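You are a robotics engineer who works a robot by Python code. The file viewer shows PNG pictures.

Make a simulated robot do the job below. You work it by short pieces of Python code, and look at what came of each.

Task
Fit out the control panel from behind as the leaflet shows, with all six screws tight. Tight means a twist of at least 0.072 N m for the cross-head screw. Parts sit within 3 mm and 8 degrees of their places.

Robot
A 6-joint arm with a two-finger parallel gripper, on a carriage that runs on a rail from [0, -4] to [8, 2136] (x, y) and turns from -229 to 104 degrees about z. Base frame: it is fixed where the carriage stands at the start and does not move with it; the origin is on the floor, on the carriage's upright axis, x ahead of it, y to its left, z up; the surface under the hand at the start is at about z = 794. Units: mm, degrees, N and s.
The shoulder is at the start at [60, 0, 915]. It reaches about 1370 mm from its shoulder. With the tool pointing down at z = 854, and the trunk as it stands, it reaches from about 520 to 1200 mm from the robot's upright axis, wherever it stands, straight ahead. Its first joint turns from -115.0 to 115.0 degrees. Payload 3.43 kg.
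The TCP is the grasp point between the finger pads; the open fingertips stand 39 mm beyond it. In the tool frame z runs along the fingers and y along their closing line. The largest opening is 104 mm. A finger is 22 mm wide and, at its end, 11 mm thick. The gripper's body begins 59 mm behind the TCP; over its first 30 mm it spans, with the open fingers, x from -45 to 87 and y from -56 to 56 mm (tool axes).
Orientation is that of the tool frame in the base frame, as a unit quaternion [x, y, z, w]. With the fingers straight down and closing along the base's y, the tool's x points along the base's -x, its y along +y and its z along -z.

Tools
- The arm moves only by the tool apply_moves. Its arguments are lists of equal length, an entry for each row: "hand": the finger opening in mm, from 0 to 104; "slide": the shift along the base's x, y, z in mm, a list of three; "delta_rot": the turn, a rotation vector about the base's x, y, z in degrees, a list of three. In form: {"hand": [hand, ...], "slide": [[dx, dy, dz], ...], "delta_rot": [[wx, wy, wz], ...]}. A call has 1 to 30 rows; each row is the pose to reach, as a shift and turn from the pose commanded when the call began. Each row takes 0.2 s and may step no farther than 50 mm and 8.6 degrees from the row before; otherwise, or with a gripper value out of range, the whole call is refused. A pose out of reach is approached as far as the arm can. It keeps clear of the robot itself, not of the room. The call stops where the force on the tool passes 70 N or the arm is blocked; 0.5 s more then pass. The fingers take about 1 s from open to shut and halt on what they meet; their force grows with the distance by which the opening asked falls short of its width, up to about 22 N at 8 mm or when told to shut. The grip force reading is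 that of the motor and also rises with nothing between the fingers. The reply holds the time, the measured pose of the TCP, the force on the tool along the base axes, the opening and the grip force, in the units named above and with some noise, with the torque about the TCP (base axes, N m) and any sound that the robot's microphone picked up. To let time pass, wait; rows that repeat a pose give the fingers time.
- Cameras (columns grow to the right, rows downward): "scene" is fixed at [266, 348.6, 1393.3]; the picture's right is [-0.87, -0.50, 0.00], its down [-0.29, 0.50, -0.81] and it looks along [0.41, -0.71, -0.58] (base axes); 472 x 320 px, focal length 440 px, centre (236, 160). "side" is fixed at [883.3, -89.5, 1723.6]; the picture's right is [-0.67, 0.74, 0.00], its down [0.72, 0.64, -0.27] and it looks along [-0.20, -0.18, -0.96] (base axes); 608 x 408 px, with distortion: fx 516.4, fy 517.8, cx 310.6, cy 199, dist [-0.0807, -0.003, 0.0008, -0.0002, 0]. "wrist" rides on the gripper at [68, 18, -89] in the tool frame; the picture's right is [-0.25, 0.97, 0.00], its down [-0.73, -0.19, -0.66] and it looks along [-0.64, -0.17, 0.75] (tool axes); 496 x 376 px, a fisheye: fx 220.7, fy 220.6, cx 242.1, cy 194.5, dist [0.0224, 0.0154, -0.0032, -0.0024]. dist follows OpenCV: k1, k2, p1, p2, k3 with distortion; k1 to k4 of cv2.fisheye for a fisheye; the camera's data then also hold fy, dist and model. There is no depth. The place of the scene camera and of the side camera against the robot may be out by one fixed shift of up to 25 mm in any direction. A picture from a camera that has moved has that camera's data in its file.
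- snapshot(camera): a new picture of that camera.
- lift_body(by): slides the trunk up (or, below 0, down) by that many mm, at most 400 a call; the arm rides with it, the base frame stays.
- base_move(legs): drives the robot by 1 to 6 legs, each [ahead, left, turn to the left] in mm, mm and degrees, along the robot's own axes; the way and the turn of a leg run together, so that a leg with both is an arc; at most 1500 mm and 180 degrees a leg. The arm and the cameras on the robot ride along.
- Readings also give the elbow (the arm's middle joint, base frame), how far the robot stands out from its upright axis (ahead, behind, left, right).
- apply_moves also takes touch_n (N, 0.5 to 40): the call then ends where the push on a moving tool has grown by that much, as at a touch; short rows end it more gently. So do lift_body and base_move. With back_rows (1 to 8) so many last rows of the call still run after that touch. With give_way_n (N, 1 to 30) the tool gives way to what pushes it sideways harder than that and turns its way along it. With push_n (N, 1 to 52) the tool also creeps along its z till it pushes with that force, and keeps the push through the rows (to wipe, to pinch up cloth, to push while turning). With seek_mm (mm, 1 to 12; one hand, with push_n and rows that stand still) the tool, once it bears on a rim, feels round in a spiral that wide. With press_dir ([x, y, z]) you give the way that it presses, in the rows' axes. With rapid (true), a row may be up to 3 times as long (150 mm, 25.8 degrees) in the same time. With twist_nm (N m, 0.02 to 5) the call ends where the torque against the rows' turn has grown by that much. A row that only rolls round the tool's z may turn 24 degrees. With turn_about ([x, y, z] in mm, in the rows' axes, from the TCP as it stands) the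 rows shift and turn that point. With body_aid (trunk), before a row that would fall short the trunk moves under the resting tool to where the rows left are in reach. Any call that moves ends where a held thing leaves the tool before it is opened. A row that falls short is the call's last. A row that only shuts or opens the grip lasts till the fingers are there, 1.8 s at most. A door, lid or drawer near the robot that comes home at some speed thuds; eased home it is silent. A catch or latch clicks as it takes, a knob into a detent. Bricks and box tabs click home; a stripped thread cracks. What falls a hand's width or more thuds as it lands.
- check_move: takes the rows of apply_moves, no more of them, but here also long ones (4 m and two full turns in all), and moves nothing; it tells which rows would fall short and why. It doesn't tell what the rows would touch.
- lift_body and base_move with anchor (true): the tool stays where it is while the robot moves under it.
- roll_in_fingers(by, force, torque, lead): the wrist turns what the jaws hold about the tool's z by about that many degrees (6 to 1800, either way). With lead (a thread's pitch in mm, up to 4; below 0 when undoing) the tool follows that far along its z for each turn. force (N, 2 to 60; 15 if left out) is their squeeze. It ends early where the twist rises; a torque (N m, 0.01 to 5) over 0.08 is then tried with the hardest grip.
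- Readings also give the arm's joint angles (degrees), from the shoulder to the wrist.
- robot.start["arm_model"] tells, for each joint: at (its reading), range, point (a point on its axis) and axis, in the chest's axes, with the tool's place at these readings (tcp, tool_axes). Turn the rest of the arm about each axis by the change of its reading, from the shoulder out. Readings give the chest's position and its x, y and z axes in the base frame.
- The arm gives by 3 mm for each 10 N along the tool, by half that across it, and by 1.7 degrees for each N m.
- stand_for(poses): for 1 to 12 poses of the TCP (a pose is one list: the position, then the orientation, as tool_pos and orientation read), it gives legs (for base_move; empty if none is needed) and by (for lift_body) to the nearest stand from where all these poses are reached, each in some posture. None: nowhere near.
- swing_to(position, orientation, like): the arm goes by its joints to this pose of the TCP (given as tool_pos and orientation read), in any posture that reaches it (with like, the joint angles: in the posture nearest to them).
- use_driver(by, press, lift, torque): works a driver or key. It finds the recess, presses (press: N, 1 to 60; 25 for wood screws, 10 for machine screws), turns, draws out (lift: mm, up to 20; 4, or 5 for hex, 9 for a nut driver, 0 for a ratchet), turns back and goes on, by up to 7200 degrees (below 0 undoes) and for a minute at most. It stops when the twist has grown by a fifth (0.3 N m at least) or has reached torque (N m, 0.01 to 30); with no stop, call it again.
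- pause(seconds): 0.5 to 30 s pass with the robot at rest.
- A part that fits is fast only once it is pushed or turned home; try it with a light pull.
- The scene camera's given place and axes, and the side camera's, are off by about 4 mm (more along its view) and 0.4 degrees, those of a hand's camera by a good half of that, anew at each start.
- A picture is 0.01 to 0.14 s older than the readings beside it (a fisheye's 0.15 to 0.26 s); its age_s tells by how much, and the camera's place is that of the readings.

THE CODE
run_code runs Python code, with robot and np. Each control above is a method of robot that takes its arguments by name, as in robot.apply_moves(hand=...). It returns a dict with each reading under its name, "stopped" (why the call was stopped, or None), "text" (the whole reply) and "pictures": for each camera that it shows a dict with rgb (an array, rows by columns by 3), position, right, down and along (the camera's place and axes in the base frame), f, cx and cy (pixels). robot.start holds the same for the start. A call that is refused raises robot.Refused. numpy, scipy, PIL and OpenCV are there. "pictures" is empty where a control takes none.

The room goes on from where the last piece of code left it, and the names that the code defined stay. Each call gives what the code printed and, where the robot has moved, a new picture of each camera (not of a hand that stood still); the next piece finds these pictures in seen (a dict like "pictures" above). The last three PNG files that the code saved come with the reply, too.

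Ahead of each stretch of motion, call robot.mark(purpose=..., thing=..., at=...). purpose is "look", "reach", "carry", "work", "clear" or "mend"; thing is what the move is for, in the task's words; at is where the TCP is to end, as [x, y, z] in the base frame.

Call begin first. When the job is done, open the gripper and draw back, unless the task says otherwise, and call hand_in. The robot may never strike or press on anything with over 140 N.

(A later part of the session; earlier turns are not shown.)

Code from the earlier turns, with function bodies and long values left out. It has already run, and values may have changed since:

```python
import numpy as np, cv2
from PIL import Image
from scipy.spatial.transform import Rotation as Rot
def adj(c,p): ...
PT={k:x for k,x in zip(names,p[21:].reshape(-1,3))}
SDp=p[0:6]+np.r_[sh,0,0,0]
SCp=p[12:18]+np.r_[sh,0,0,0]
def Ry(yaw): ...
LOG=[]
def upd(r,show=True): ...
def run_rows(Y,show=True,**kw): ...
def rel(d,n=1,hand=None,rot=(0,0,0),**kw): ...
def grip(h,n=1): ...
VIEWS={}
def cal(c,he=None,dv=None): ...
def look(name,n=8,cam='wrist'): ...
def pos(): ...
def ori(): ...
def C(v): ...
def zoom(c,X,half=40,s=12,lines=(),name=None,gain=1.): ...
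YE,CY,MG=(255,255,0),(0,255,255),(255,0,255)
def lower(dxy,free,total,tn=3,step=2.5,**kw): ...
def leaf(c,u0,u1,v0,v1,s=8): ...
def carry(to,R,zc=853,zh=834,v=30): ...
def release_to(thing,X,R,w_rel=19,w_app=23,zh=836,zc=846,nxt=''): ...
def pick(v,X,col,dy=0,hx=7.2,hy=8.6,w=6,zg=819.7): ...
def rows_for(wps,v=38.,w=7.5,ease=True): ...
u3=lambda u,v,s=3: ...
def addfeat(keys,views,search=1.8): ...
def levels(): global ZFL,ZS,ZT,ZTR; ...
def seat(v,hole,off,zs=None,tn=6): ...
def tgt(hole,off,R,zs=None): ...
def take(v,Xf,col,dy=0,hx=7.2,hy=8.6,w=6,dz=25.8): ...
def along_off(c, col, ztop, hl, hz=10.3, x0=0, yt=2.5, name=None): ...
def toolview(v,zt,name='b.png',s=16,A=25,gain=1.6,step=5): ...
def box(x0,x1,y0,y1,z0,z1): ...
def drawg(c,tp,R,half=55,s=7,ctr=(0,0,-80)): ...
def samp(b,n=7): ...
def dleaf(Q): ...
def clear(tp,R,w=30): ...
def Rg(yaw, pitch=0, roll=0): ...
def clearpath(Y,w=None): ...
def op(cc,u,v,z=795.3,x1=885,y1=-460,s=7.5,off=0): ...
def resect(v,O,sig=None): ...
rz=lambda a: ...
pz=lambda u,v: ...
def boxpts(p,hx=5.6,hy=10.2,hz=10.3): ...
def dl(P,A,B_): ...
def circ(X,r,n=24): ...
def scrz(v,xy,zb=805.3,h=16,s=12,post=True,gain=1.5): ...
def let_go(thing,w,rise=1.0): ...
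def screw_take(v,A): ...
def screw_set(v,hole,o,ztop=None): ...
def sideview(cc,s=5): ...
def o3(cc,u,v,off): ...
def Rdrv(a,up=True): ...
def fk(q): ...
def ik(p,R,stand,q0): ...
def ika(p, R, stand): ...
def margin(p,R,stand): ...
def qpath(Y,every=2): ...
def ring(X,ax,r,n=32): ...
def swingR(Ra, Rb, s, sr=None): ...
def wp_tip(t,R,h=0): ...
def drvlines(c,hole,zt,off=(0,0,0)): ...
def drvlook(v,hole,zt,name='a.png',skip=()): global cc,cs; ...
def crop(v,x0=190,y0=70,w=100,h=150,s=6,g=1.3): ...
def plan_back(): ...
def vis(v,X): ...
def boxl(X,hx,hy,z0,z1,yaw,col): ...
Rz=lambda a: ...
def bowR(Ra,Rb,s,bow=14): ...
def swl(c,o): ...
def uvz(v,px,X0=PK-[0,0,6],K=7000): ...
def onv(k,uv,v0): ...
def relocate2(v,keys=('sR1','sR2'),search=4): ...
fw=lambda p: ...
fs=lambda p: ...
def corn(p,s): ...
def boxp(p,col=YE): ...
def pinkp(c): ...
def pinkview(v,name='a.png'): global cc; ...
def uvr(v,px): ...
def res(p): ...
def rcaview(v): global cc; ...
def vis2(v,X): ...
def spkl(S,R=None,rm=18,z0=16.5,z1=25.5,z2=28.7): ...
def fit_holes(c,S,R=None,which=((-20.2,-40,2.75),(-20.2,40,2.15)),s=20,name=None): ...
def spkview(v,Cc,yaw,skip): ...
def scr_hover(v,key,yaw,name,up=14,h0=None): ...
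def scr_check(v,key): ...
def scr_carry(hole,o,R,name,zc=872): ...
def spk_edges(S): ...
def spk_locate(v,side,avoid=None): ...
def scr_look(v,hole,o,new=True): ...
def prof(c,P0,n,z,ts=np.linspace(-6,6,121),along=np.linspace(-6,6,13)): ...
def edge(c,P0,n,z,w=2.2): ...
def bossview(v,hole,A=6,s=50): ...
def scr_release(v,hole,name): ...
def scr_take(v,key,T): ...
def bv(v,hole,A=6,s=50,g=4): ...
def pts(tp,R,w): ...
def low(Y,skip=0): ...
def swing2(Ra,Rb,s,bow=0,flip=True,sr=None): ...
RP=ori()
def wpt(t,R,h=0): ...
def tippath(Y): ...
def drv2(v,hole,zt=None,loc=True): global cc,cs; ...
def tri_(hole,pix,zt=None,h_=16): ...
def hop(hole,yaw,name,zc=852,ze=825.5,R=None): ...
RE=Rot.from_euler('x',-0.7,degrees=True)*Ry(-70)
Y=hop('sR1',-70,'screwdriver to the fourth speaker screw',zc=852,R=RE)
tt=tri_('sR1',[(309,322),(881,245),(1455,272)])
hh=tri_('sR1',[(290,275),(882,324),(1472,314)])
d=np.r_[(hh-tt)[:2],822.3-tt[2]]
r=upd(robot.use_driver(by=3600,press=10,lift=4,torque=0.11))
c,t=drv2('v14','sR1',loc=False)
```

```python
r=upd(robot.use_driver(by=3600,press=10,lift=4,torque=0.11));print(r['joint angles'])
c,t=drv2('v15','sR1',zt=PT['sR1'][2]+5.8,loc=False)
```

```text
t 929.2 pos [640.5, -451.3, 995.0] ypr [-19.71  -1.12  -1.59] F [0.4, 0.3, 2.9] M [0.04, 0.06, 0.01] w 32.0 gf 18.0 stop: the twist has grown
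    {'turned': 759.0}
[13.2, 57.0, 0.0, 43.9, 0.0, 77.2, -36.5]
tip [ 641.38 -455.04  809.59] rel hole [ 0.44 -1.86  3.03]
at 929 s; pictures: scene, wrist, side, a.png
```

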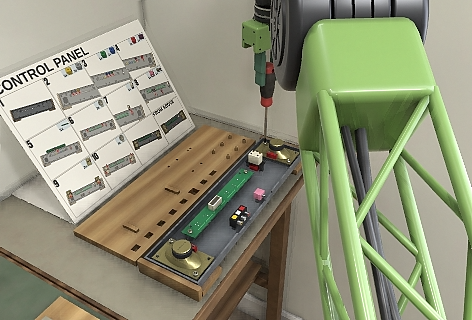

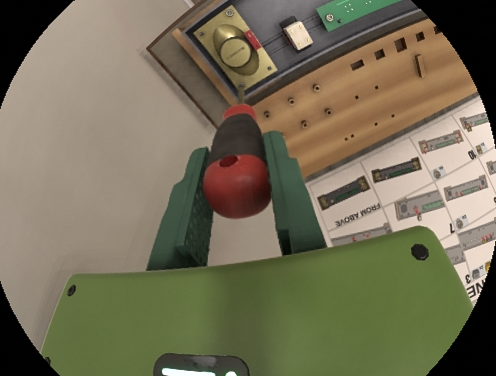

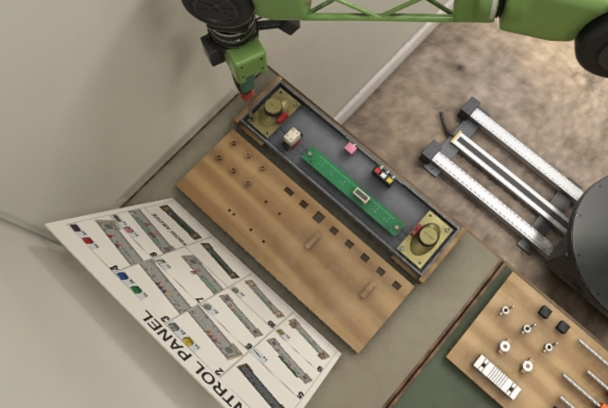

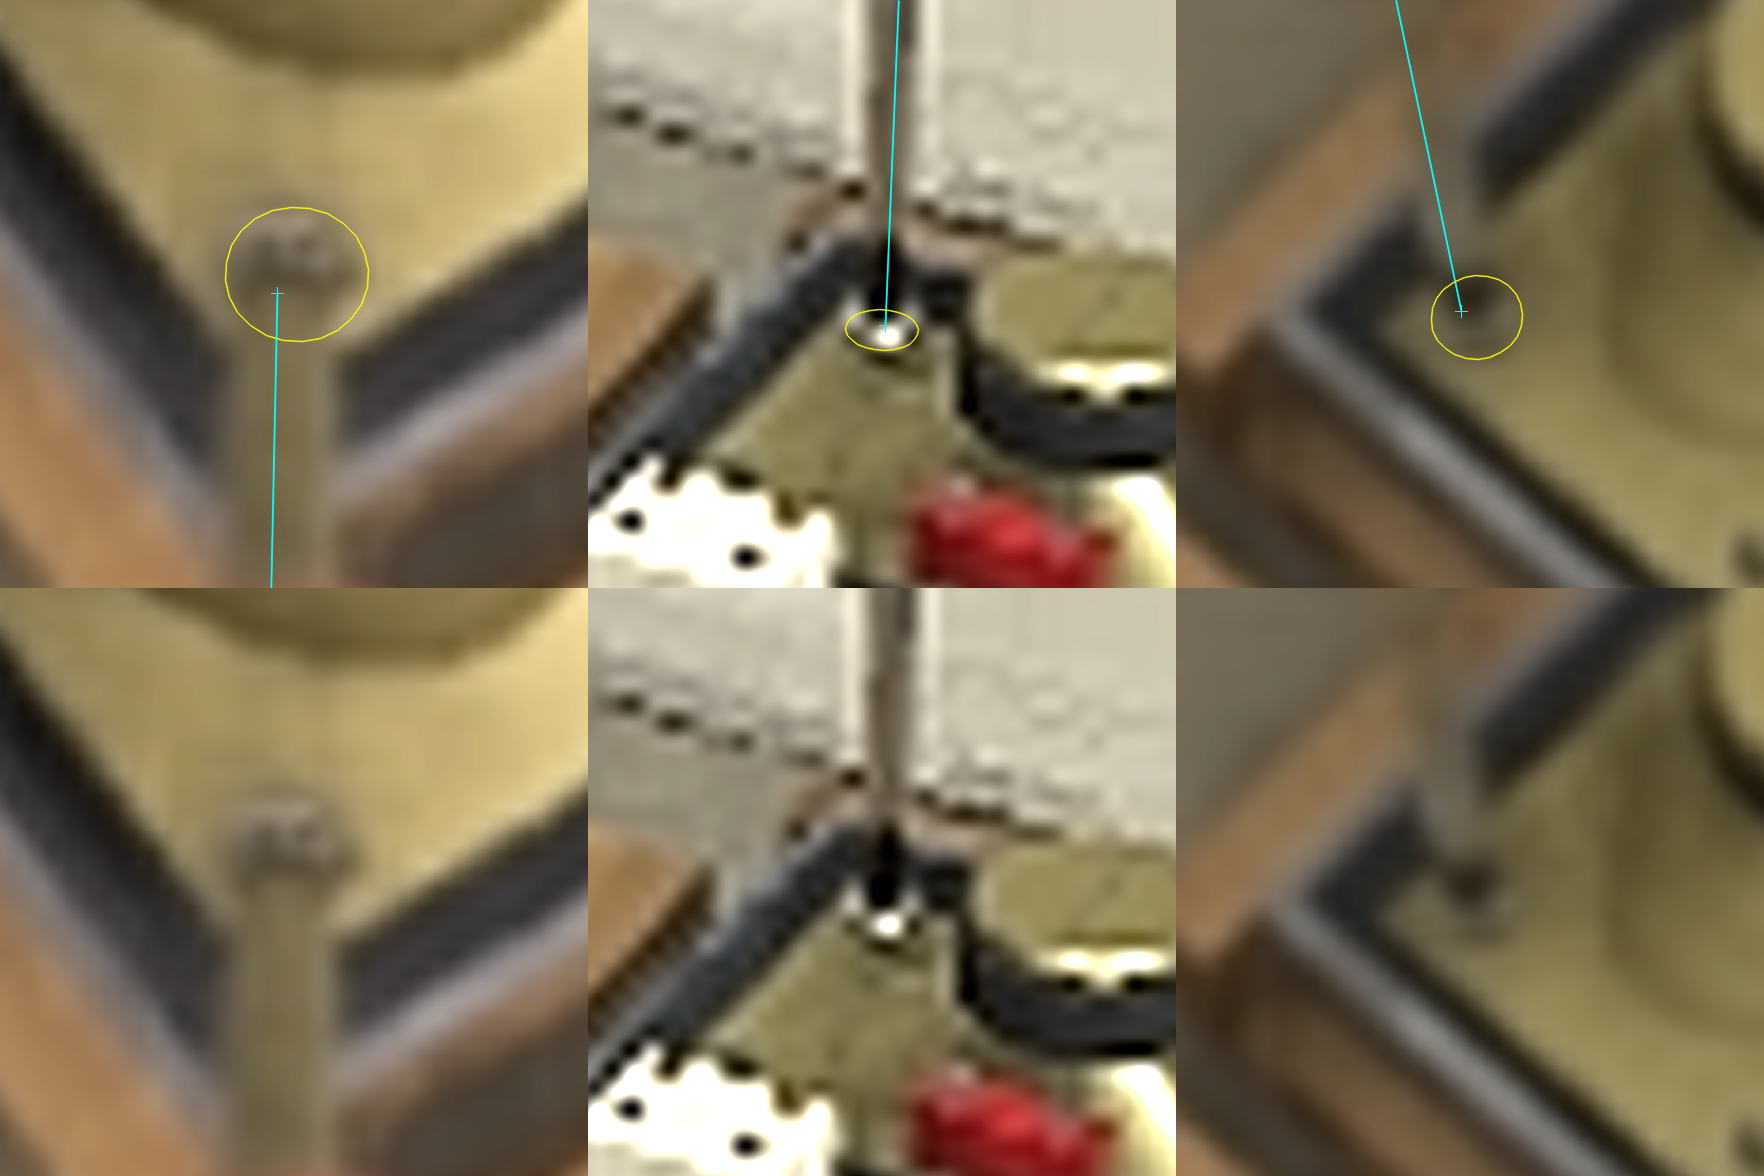

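```python
print([ (l['t'],{k:v for k,v in l.items() if 'sound' in k.lower() or 'hear' in k.lower()}) for l in LOG if any('sound' in k.lower() or 'hear' in k.lower() for k in l)])
TOFF=np.array([3.0,0.2,0]);LD=185.0
pA=pos();RA=ori();tA=pA+RA.apply(TOFF+[0,0,LD])
RPb=Rot.from_rotvec(np.radians(0.3)*np.array([0.085,0.996,0]))*RP;print(RP.apply([0,0,1]),RPb.apply([0,0,1]))
PB=np.array([577.2,38.0,797.0]);tE=PB+RPb.apply(TOFF+[0,0,LD]);print(tE)
def back():
    W=[(pA+[0,0,12],RA,0),wpt(np.r_[tA[:2]+[2,10],850],swingR(RA,RPb,.02))]
    for s,ux,uy,z in ((.2,.3,.36,862),(.48,.62,.68,862),(.75,.9,.9,853),(.96,1,1,826)):
        W.append(wpt(np.r_[tA[:2]+(tE-tA)[:2]*[ux,uy],z],swingR(RA,RPb,s)))
    W+=[(PB+[0,0,16],RPb,0),(PB+[0,0,7],RPb,0)]
    return W
Y=rows_for(back(),v=36,w=7.8);print(len(Y));qq=qpath(Y);low(Y);tippath(Y);clearpath(Y);print(np.round(qq[::3]))
```

```text
[(379.5, {'heard': 'snap'}), (404.6, {'heard': 'snap'}), (421.5, {'heard': 'snap'})]
[ 0.99468439 -0.0833097  -0.06051826] [ 0.99435516 -0.08328161 -0.06574181]
[761.33386968  22.3581287  787.82994552]
31
min margin [ 13.1  46.1   4.2  28.6  16.6 135.7] max step [ 0.7  4.3  9.6 12.2  7.2  5.3] end [  7.  55. 142. 134.  98. -12.]
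[[ 996 1018 1018 1018 1018 1018 1016 1013 1007 1001  994  987  979  970
   961  950  939  928  916  911  905  923  909  906  896  999  999  999
   999  999  999]
 [ 999  999  999  999  999  999  999  999  999  999  999  999  999 1069
  1054 1043  962  946  930  905  893  881  862  849  833  814  797  788
   785  785  785]
 [ 996 1018 1018 1018 1018 1018 1016 1013 1007 1001  994  987  979  970
   961  950  939  928  915  901  887  875  857  839  819  794  776  767
   764  764  764]]
[[ 641  644  651  659  668  675  681  688  694  700  706  711  715  720
   726  731  737  742  746  750  754  756  758  760  761  761  761  761
   761  761  761]
 [-454 -438 -408 -369 -327 -291 -264 -239 -214 -192 -171 -150 -131 -111
   -93  -75  -59  -45  -33  -23  -11    0   11   18   22   22   22   22
    22   22   22]
 [ 829  851  853  855  858  861  864  865  865  865  864  863  862  861
   859  858  857  856  854  852  850  848  844  839  831  819  807  798
   795  795  795]]
min wall 23.7 leaf 267.0 bodyz 764
[[ 13.  57.  42.   0.  79. -36.]
 [ 12.  45.  66.   8.  62. -22.]
 [ 11.  35.  88.  21.  44. -10.]
 [ 10.  30. 103.  46.  32. -12.]
 [ 10.  28. 115.  81.  30. -26.]
 [  9.  29. 125. 109.  38. -33.]
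 [  9.  32. 134. 127.  54. -33.]
 [  8.  39. 140. 134.  71. -26.]
 [  7.  47. 143. 135.  89. -16.]
 [  7.  55. 142. 134.  98. -12.]
 [  7.  55. 142. 134.  98. -12.]]
at 929 s; pictures: none, as the robot has not moved
```

```python
PB=np.array([576.3,38.0,797.0]);tE=PB+RPb.apply(TOFF+[0,0,LD])
Y=rows_for(back(),v=37,w=8.1);print(len(Y))
robot.mark(purpose='carry',thing='screwdriver back to its place',at=[float(x) for x in PB])
r=run_rows(Y)
if not r['stopped']:
    gap=r['tool_pos'][2]-797.0;print(gap)
    r=lower([0,0],max(0.5,gap-4),gap+3,tn=3,step=1.5)
```

```text
31
t 935.4 pos [574.7, 37.6, 803.1] ypr [130.32 -83.91 -48.95] F [-0.6, 0.7, -0.9] M [0.0, 0.05, 0.01] w 32.0 gf 18.7 stop: None
    {"joints allow a turn about the tool's z of": [180.0, -160.0]}
t 935.7 pos [574.7, 37.6, 803.2] ypr [128.77 -83.83 -50.5 ] F [1.0, 0.6, -1.4] M [0.01, 0.08, -0.02] w 32.0 gf 18.1 stop: None
    {'mean force': [0.22, -0.03, -0.18], "joints allow a turn about the tool's z of": [180.0, -160.0]}
6.2000000000000455
t 937.5 pos [577.6, 37.3, 796.1] ypr [128.77 -83.83 -50.5 ] F [0.2, 0.3, 0.8] M [-0.03, -0.01, -0.01] w 32.0 gf 18.6 stop: stopped in row 6: the force on the tool changed by as much as was asked; the commanded pose now lies on the row's line, as far along as the tool got
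    {"joints allow a turn about the tool's z of": [180.0, -160.0], 'stopped in row 6': "the force on the tool changed by as much as was asked; the commanded pose now lies on the row's line, as far along as the tool got"}
at 938 s; pictures: scene, wrist, side
```

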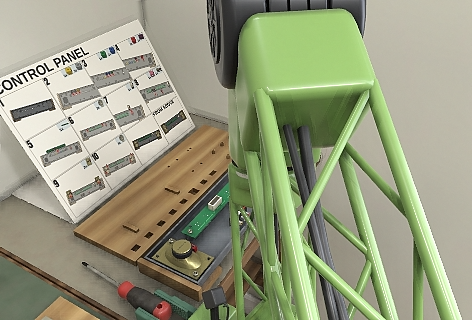

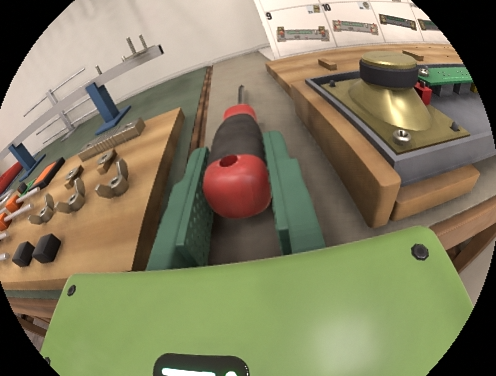

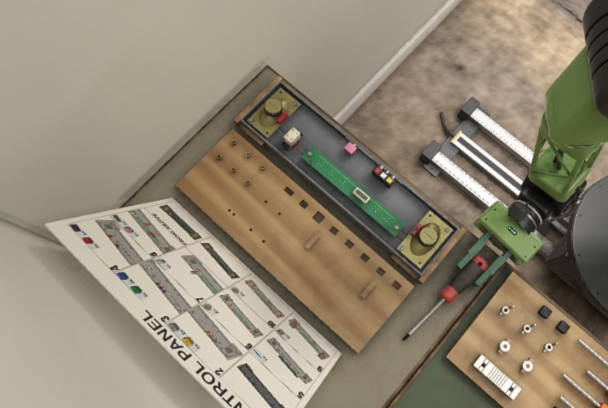

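```python
p0=pos();E=p0+[-5,0,130]
robot.mark(purpose='clear',thing='screwdriver',at=[float(x) for x in E])
grip(48)
Y=rows_for([(p0+[-1,0,10],None,48),(p0+[-3,0,45],None,50),(E,None,56)],v=26);qpath(Y)
run_rows(Y)
sd=adj(look('s',8,'side'),SDp);cc=adj(look('s',8,'scene'),SCp);look('w1');c=cal(VIEWS['w1'])
Image.fromarray(zoom(sd,np.array([640,-230,805.]),165,5.4,gain=1.25)).save('a.png')
Image.fromarray(cv2.resize(c['rgb'],None,fx=3.4,fy=3.4,interpolation=cv2.INTER_CUBIC)).save('b.png')
ims=[]
for k in (cc,):
    for h in ('sL1','sL2','sR1','sR2','bL','bR'):
        q=PT[h]+[0,0,2.0 if h[0]=='s' else 1.6];ims.append(zoom(k,q,10,25,[(circ(q,4.55),YE),(circ(q+[0,0,2],4.55),CY)],gain=1.4)[:497,:497])
Image.fromarray(np.vstack([np.hstack(ims[:3]),np.hstack(ims[3:])])).save('c.png')
```

```text
t 938.3 pos [577.6, 37.3, 796.1] ypr [128.77 -83.83 -50.5 ] F [0.7, 0.5, -0.3] M [-0.04, -0.02, 0.02] w 47.9 gf 0.0 stop: None
    {'mean force': [-0.12, 0.09, 0.28], "joints allow a turn about the tool's z of": [180.0, -160.0]}
min margin [ 18.8  59.2   3.5  29.7  17.2 160.6] max step [0.1 2.7 0.6 0.1 1.8 1.9] end [  8.  41. 143. 134.  89.  -3.]
t 940.4 pos [571.8, 37.4, 925.6] ypr [128.34 -83.77 -51.02] F [-0.1, -0.1, 0.1] M [0.01, 0.02, 0.01] w 54.9 gf 0.1 stop: None
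    {"joints allow a turn about the tool's z of": [170.0, -170.0]}
at 940 s; pictures: scene, wrist, side, a.png, b.png, c.png
```

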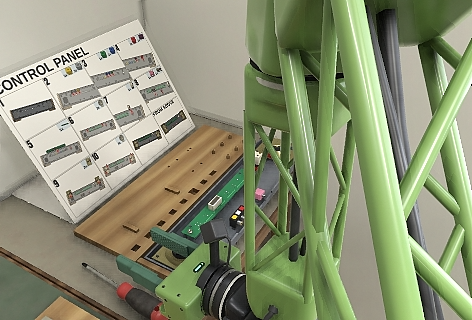

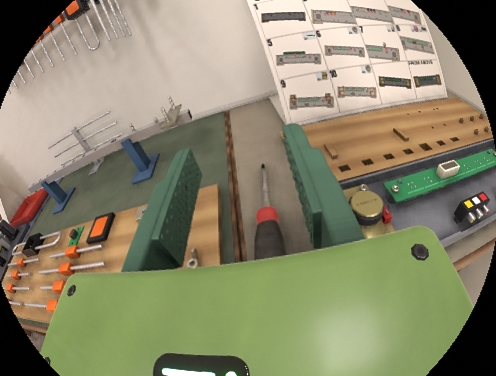

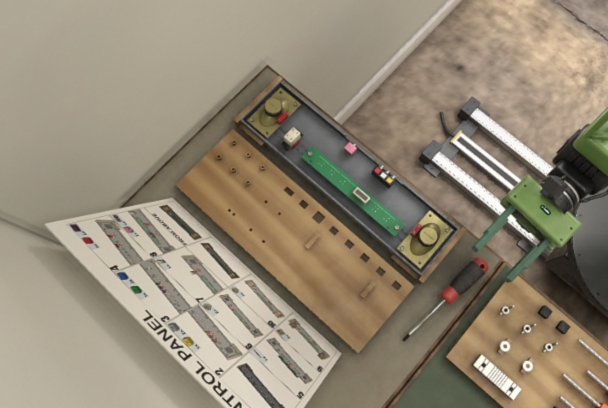

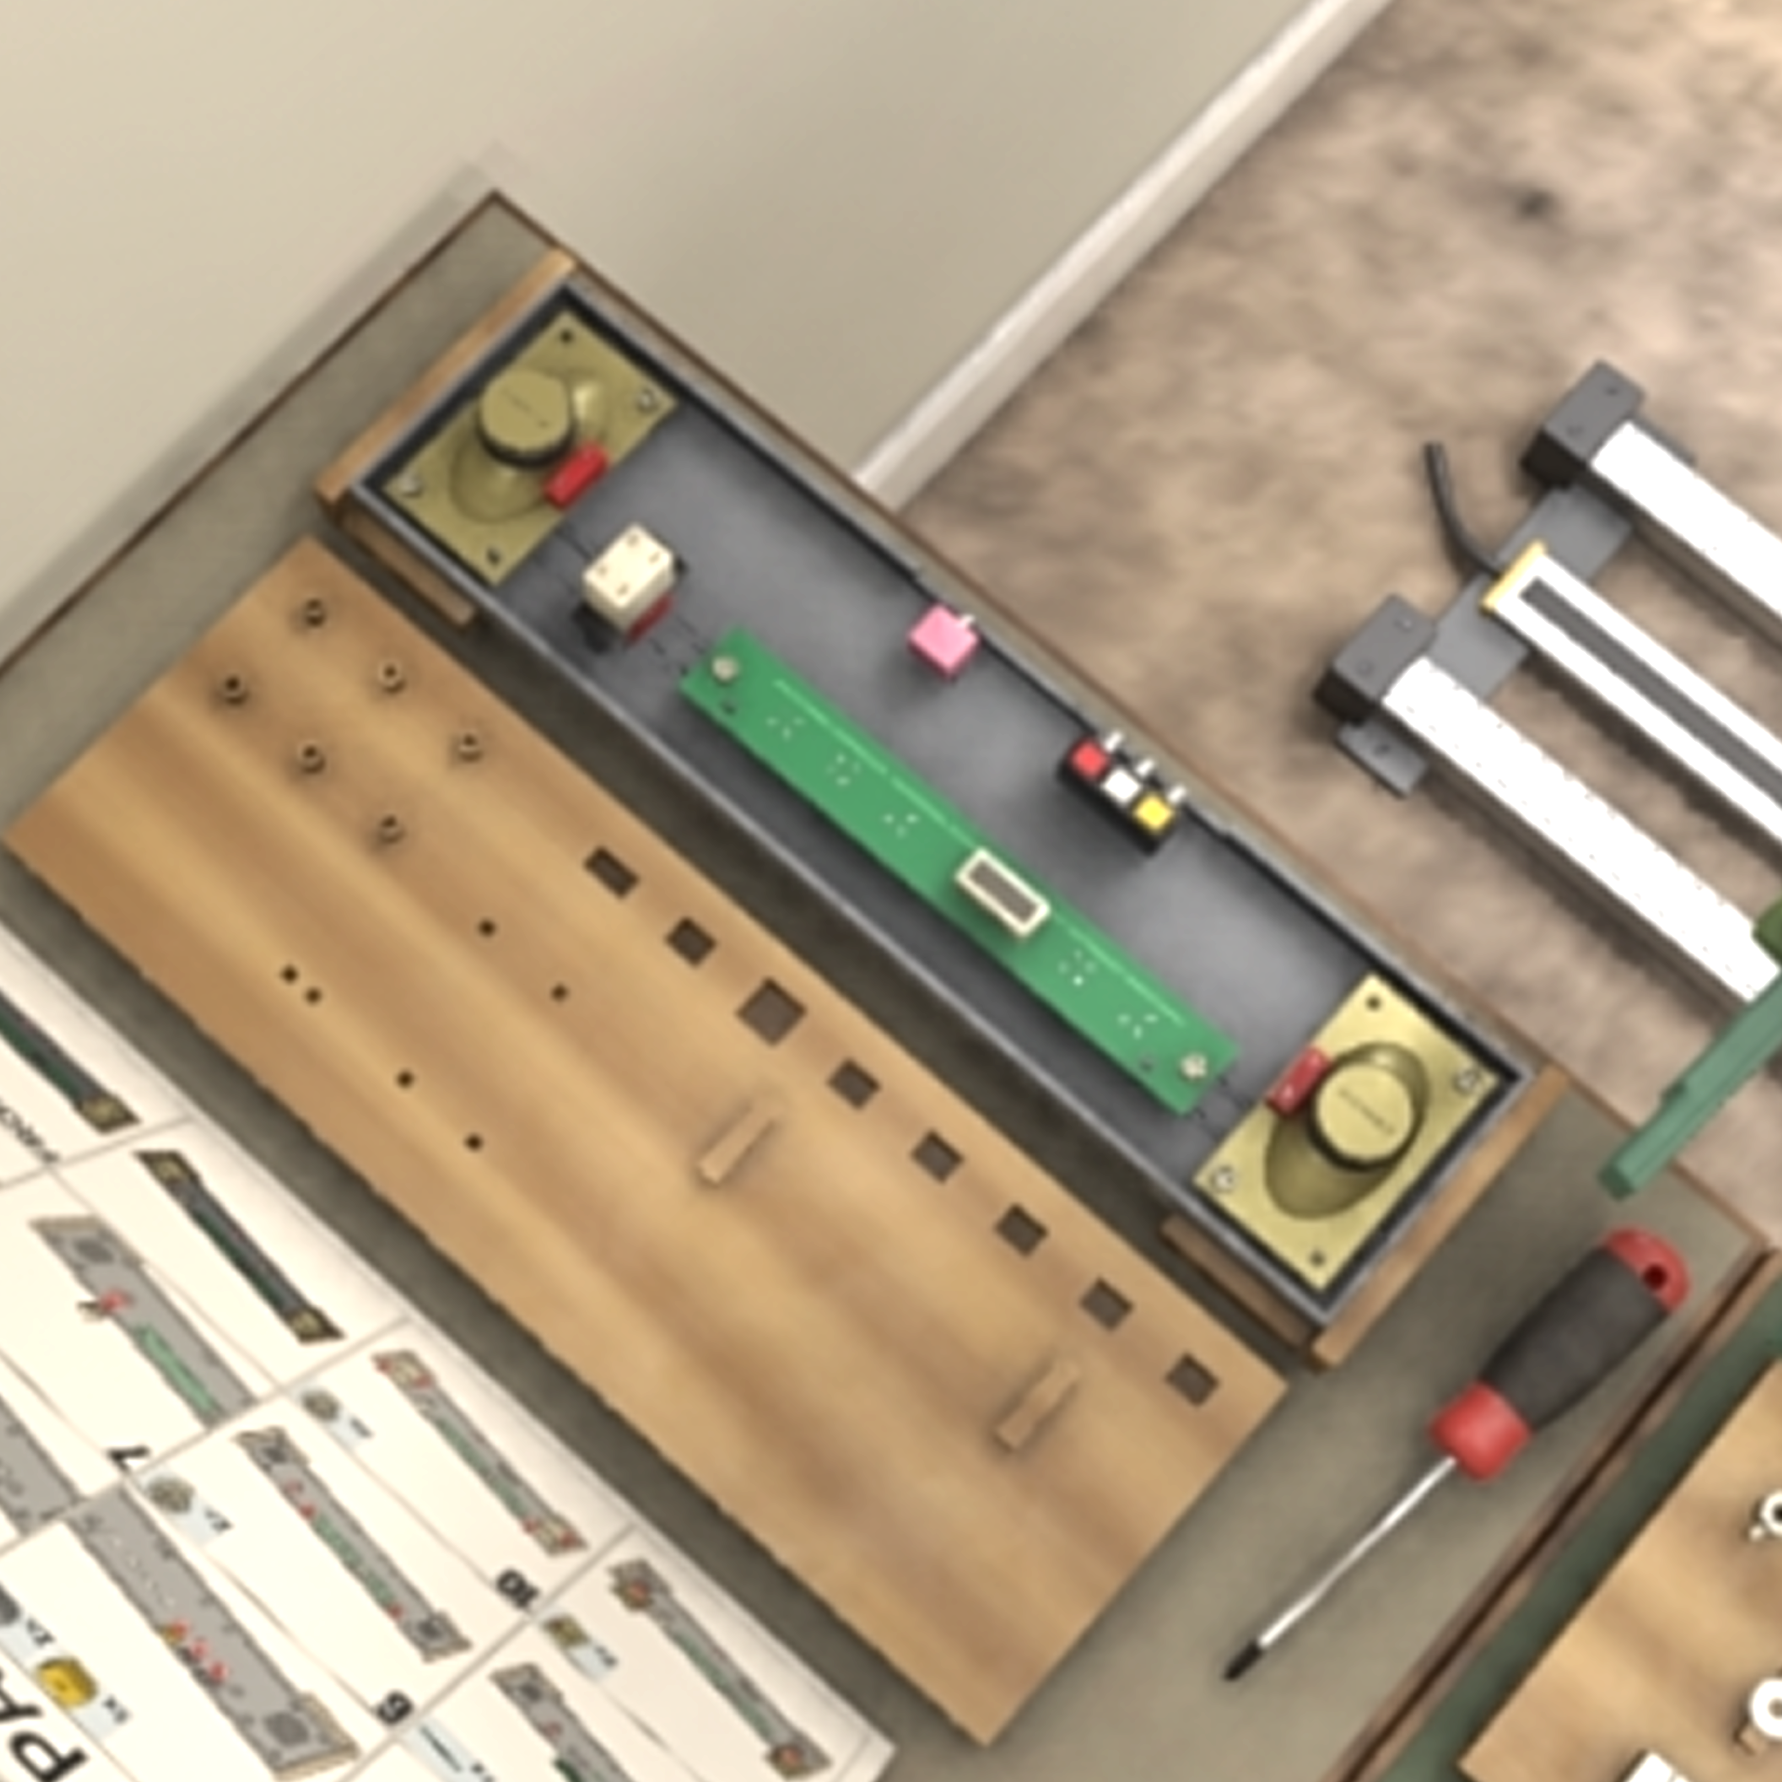

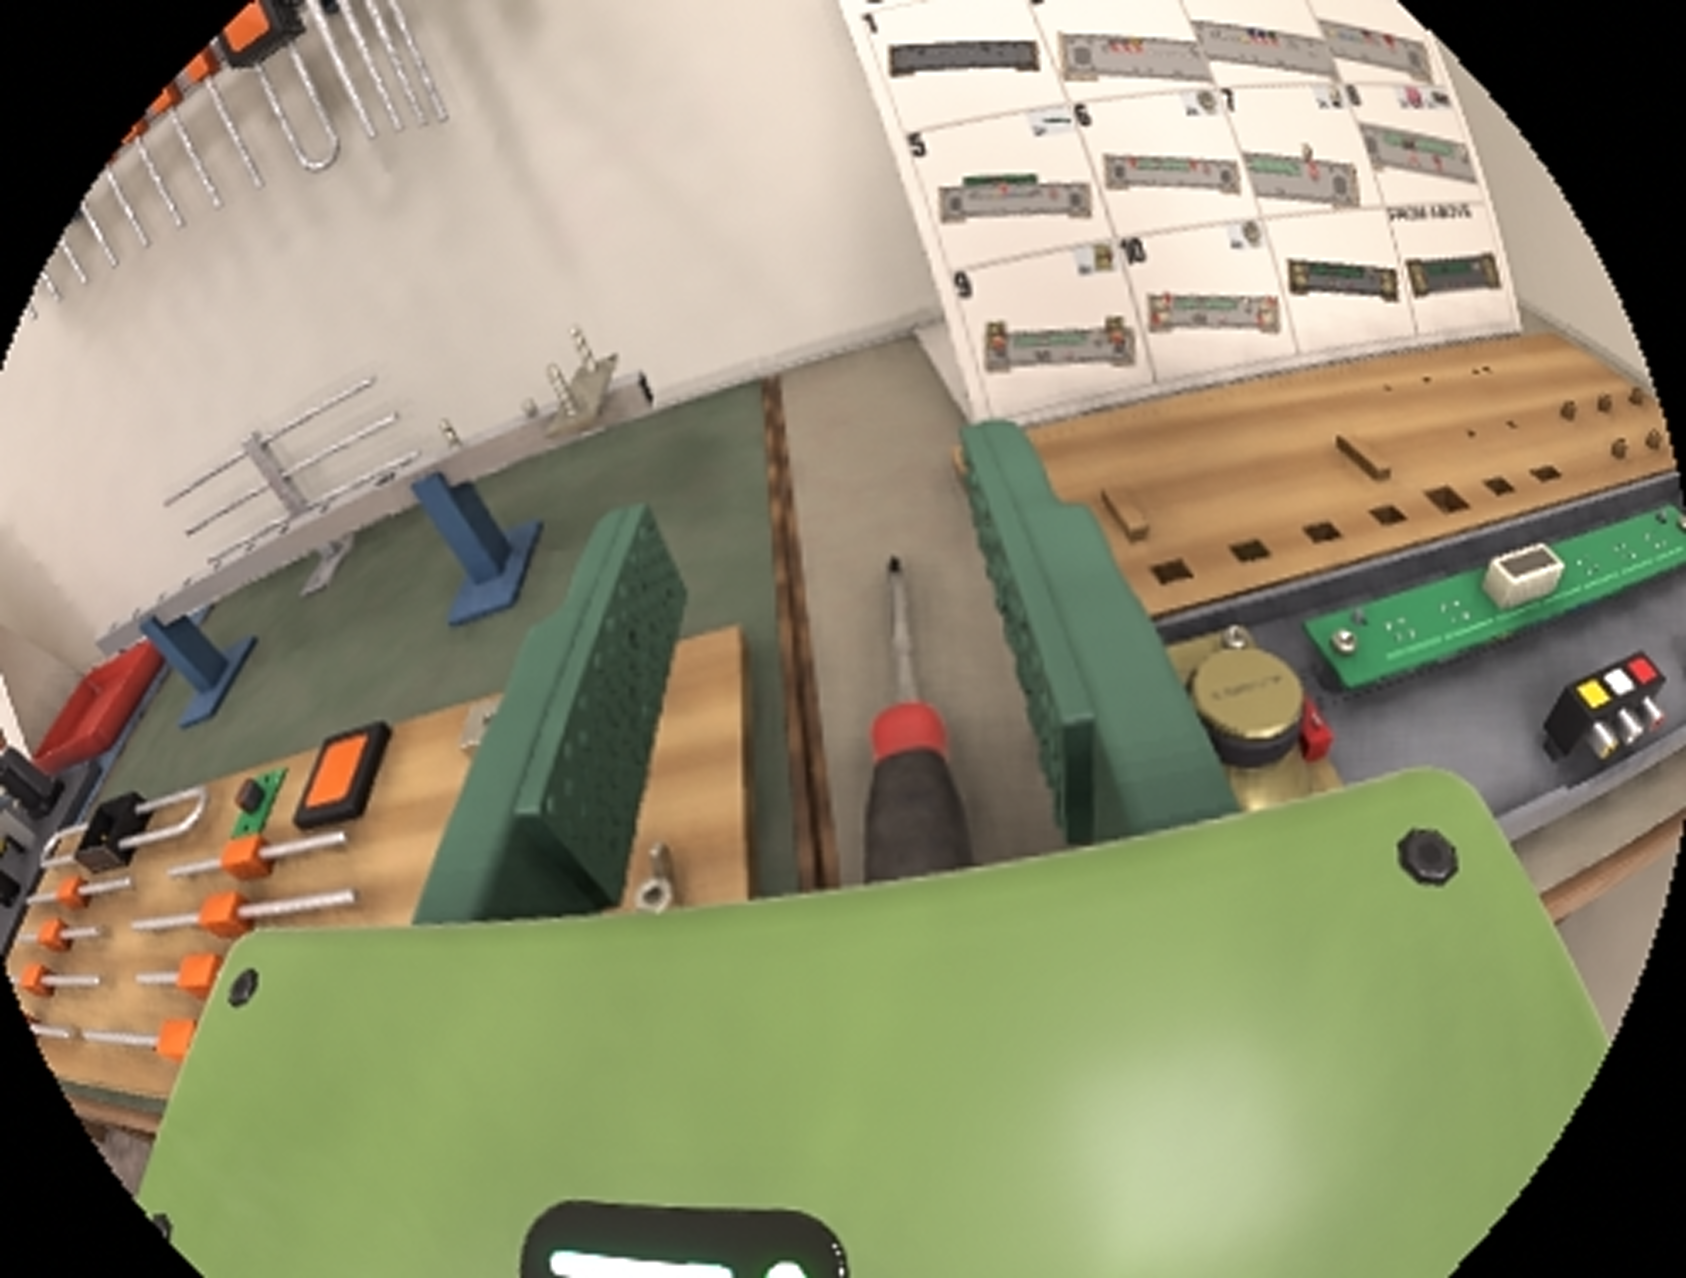

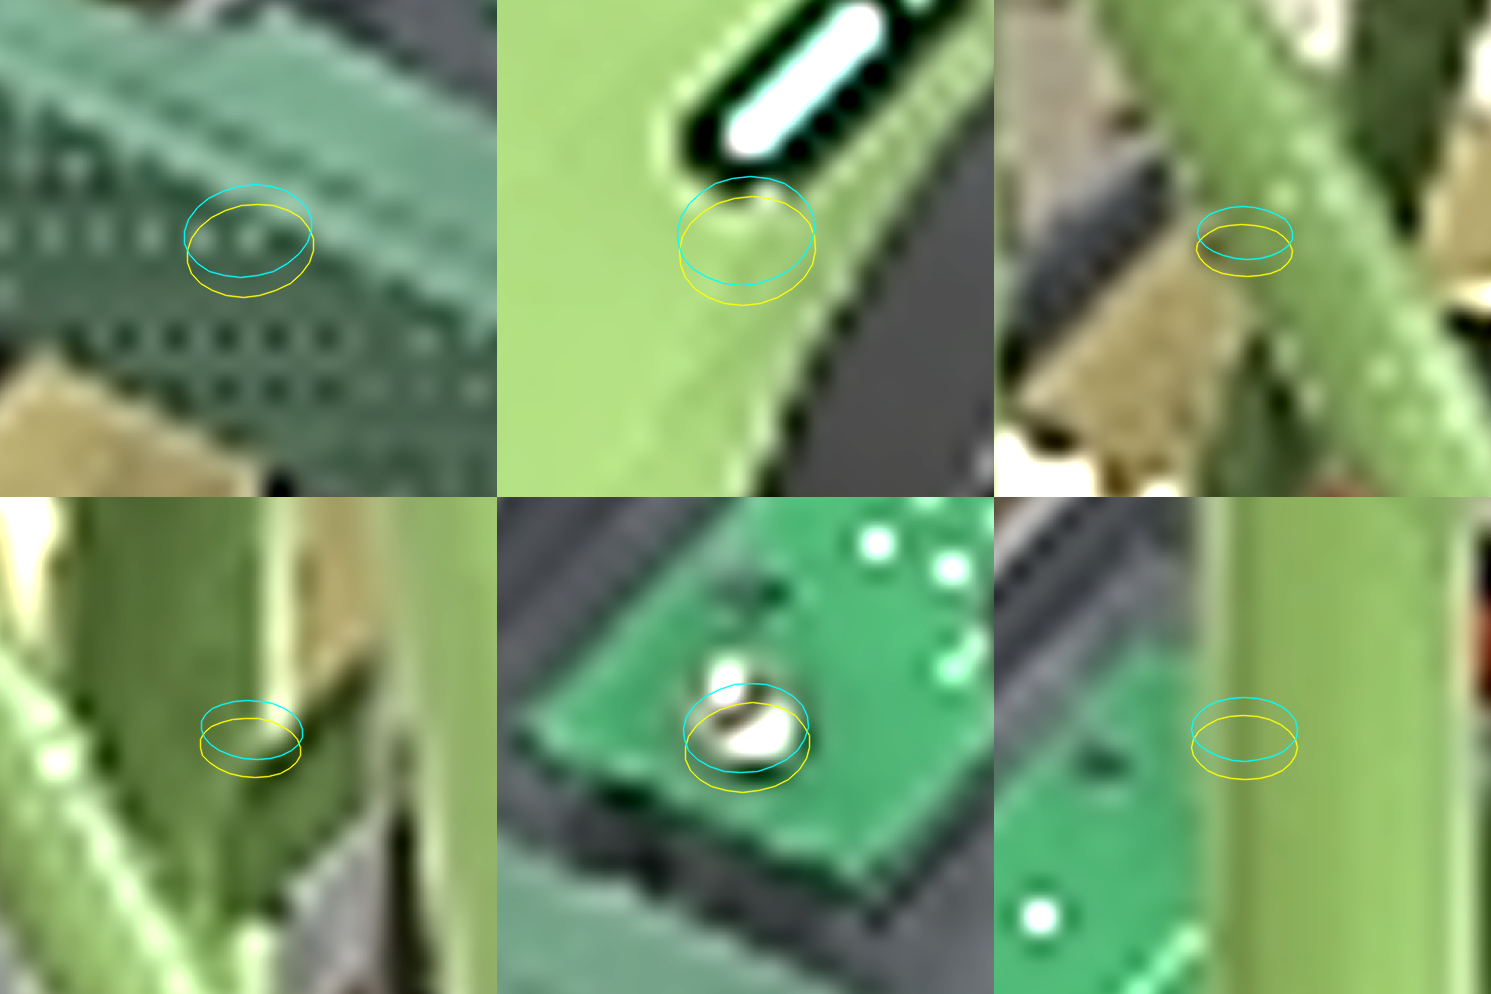

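Request:
hand_in()

```text
Handed in.
```

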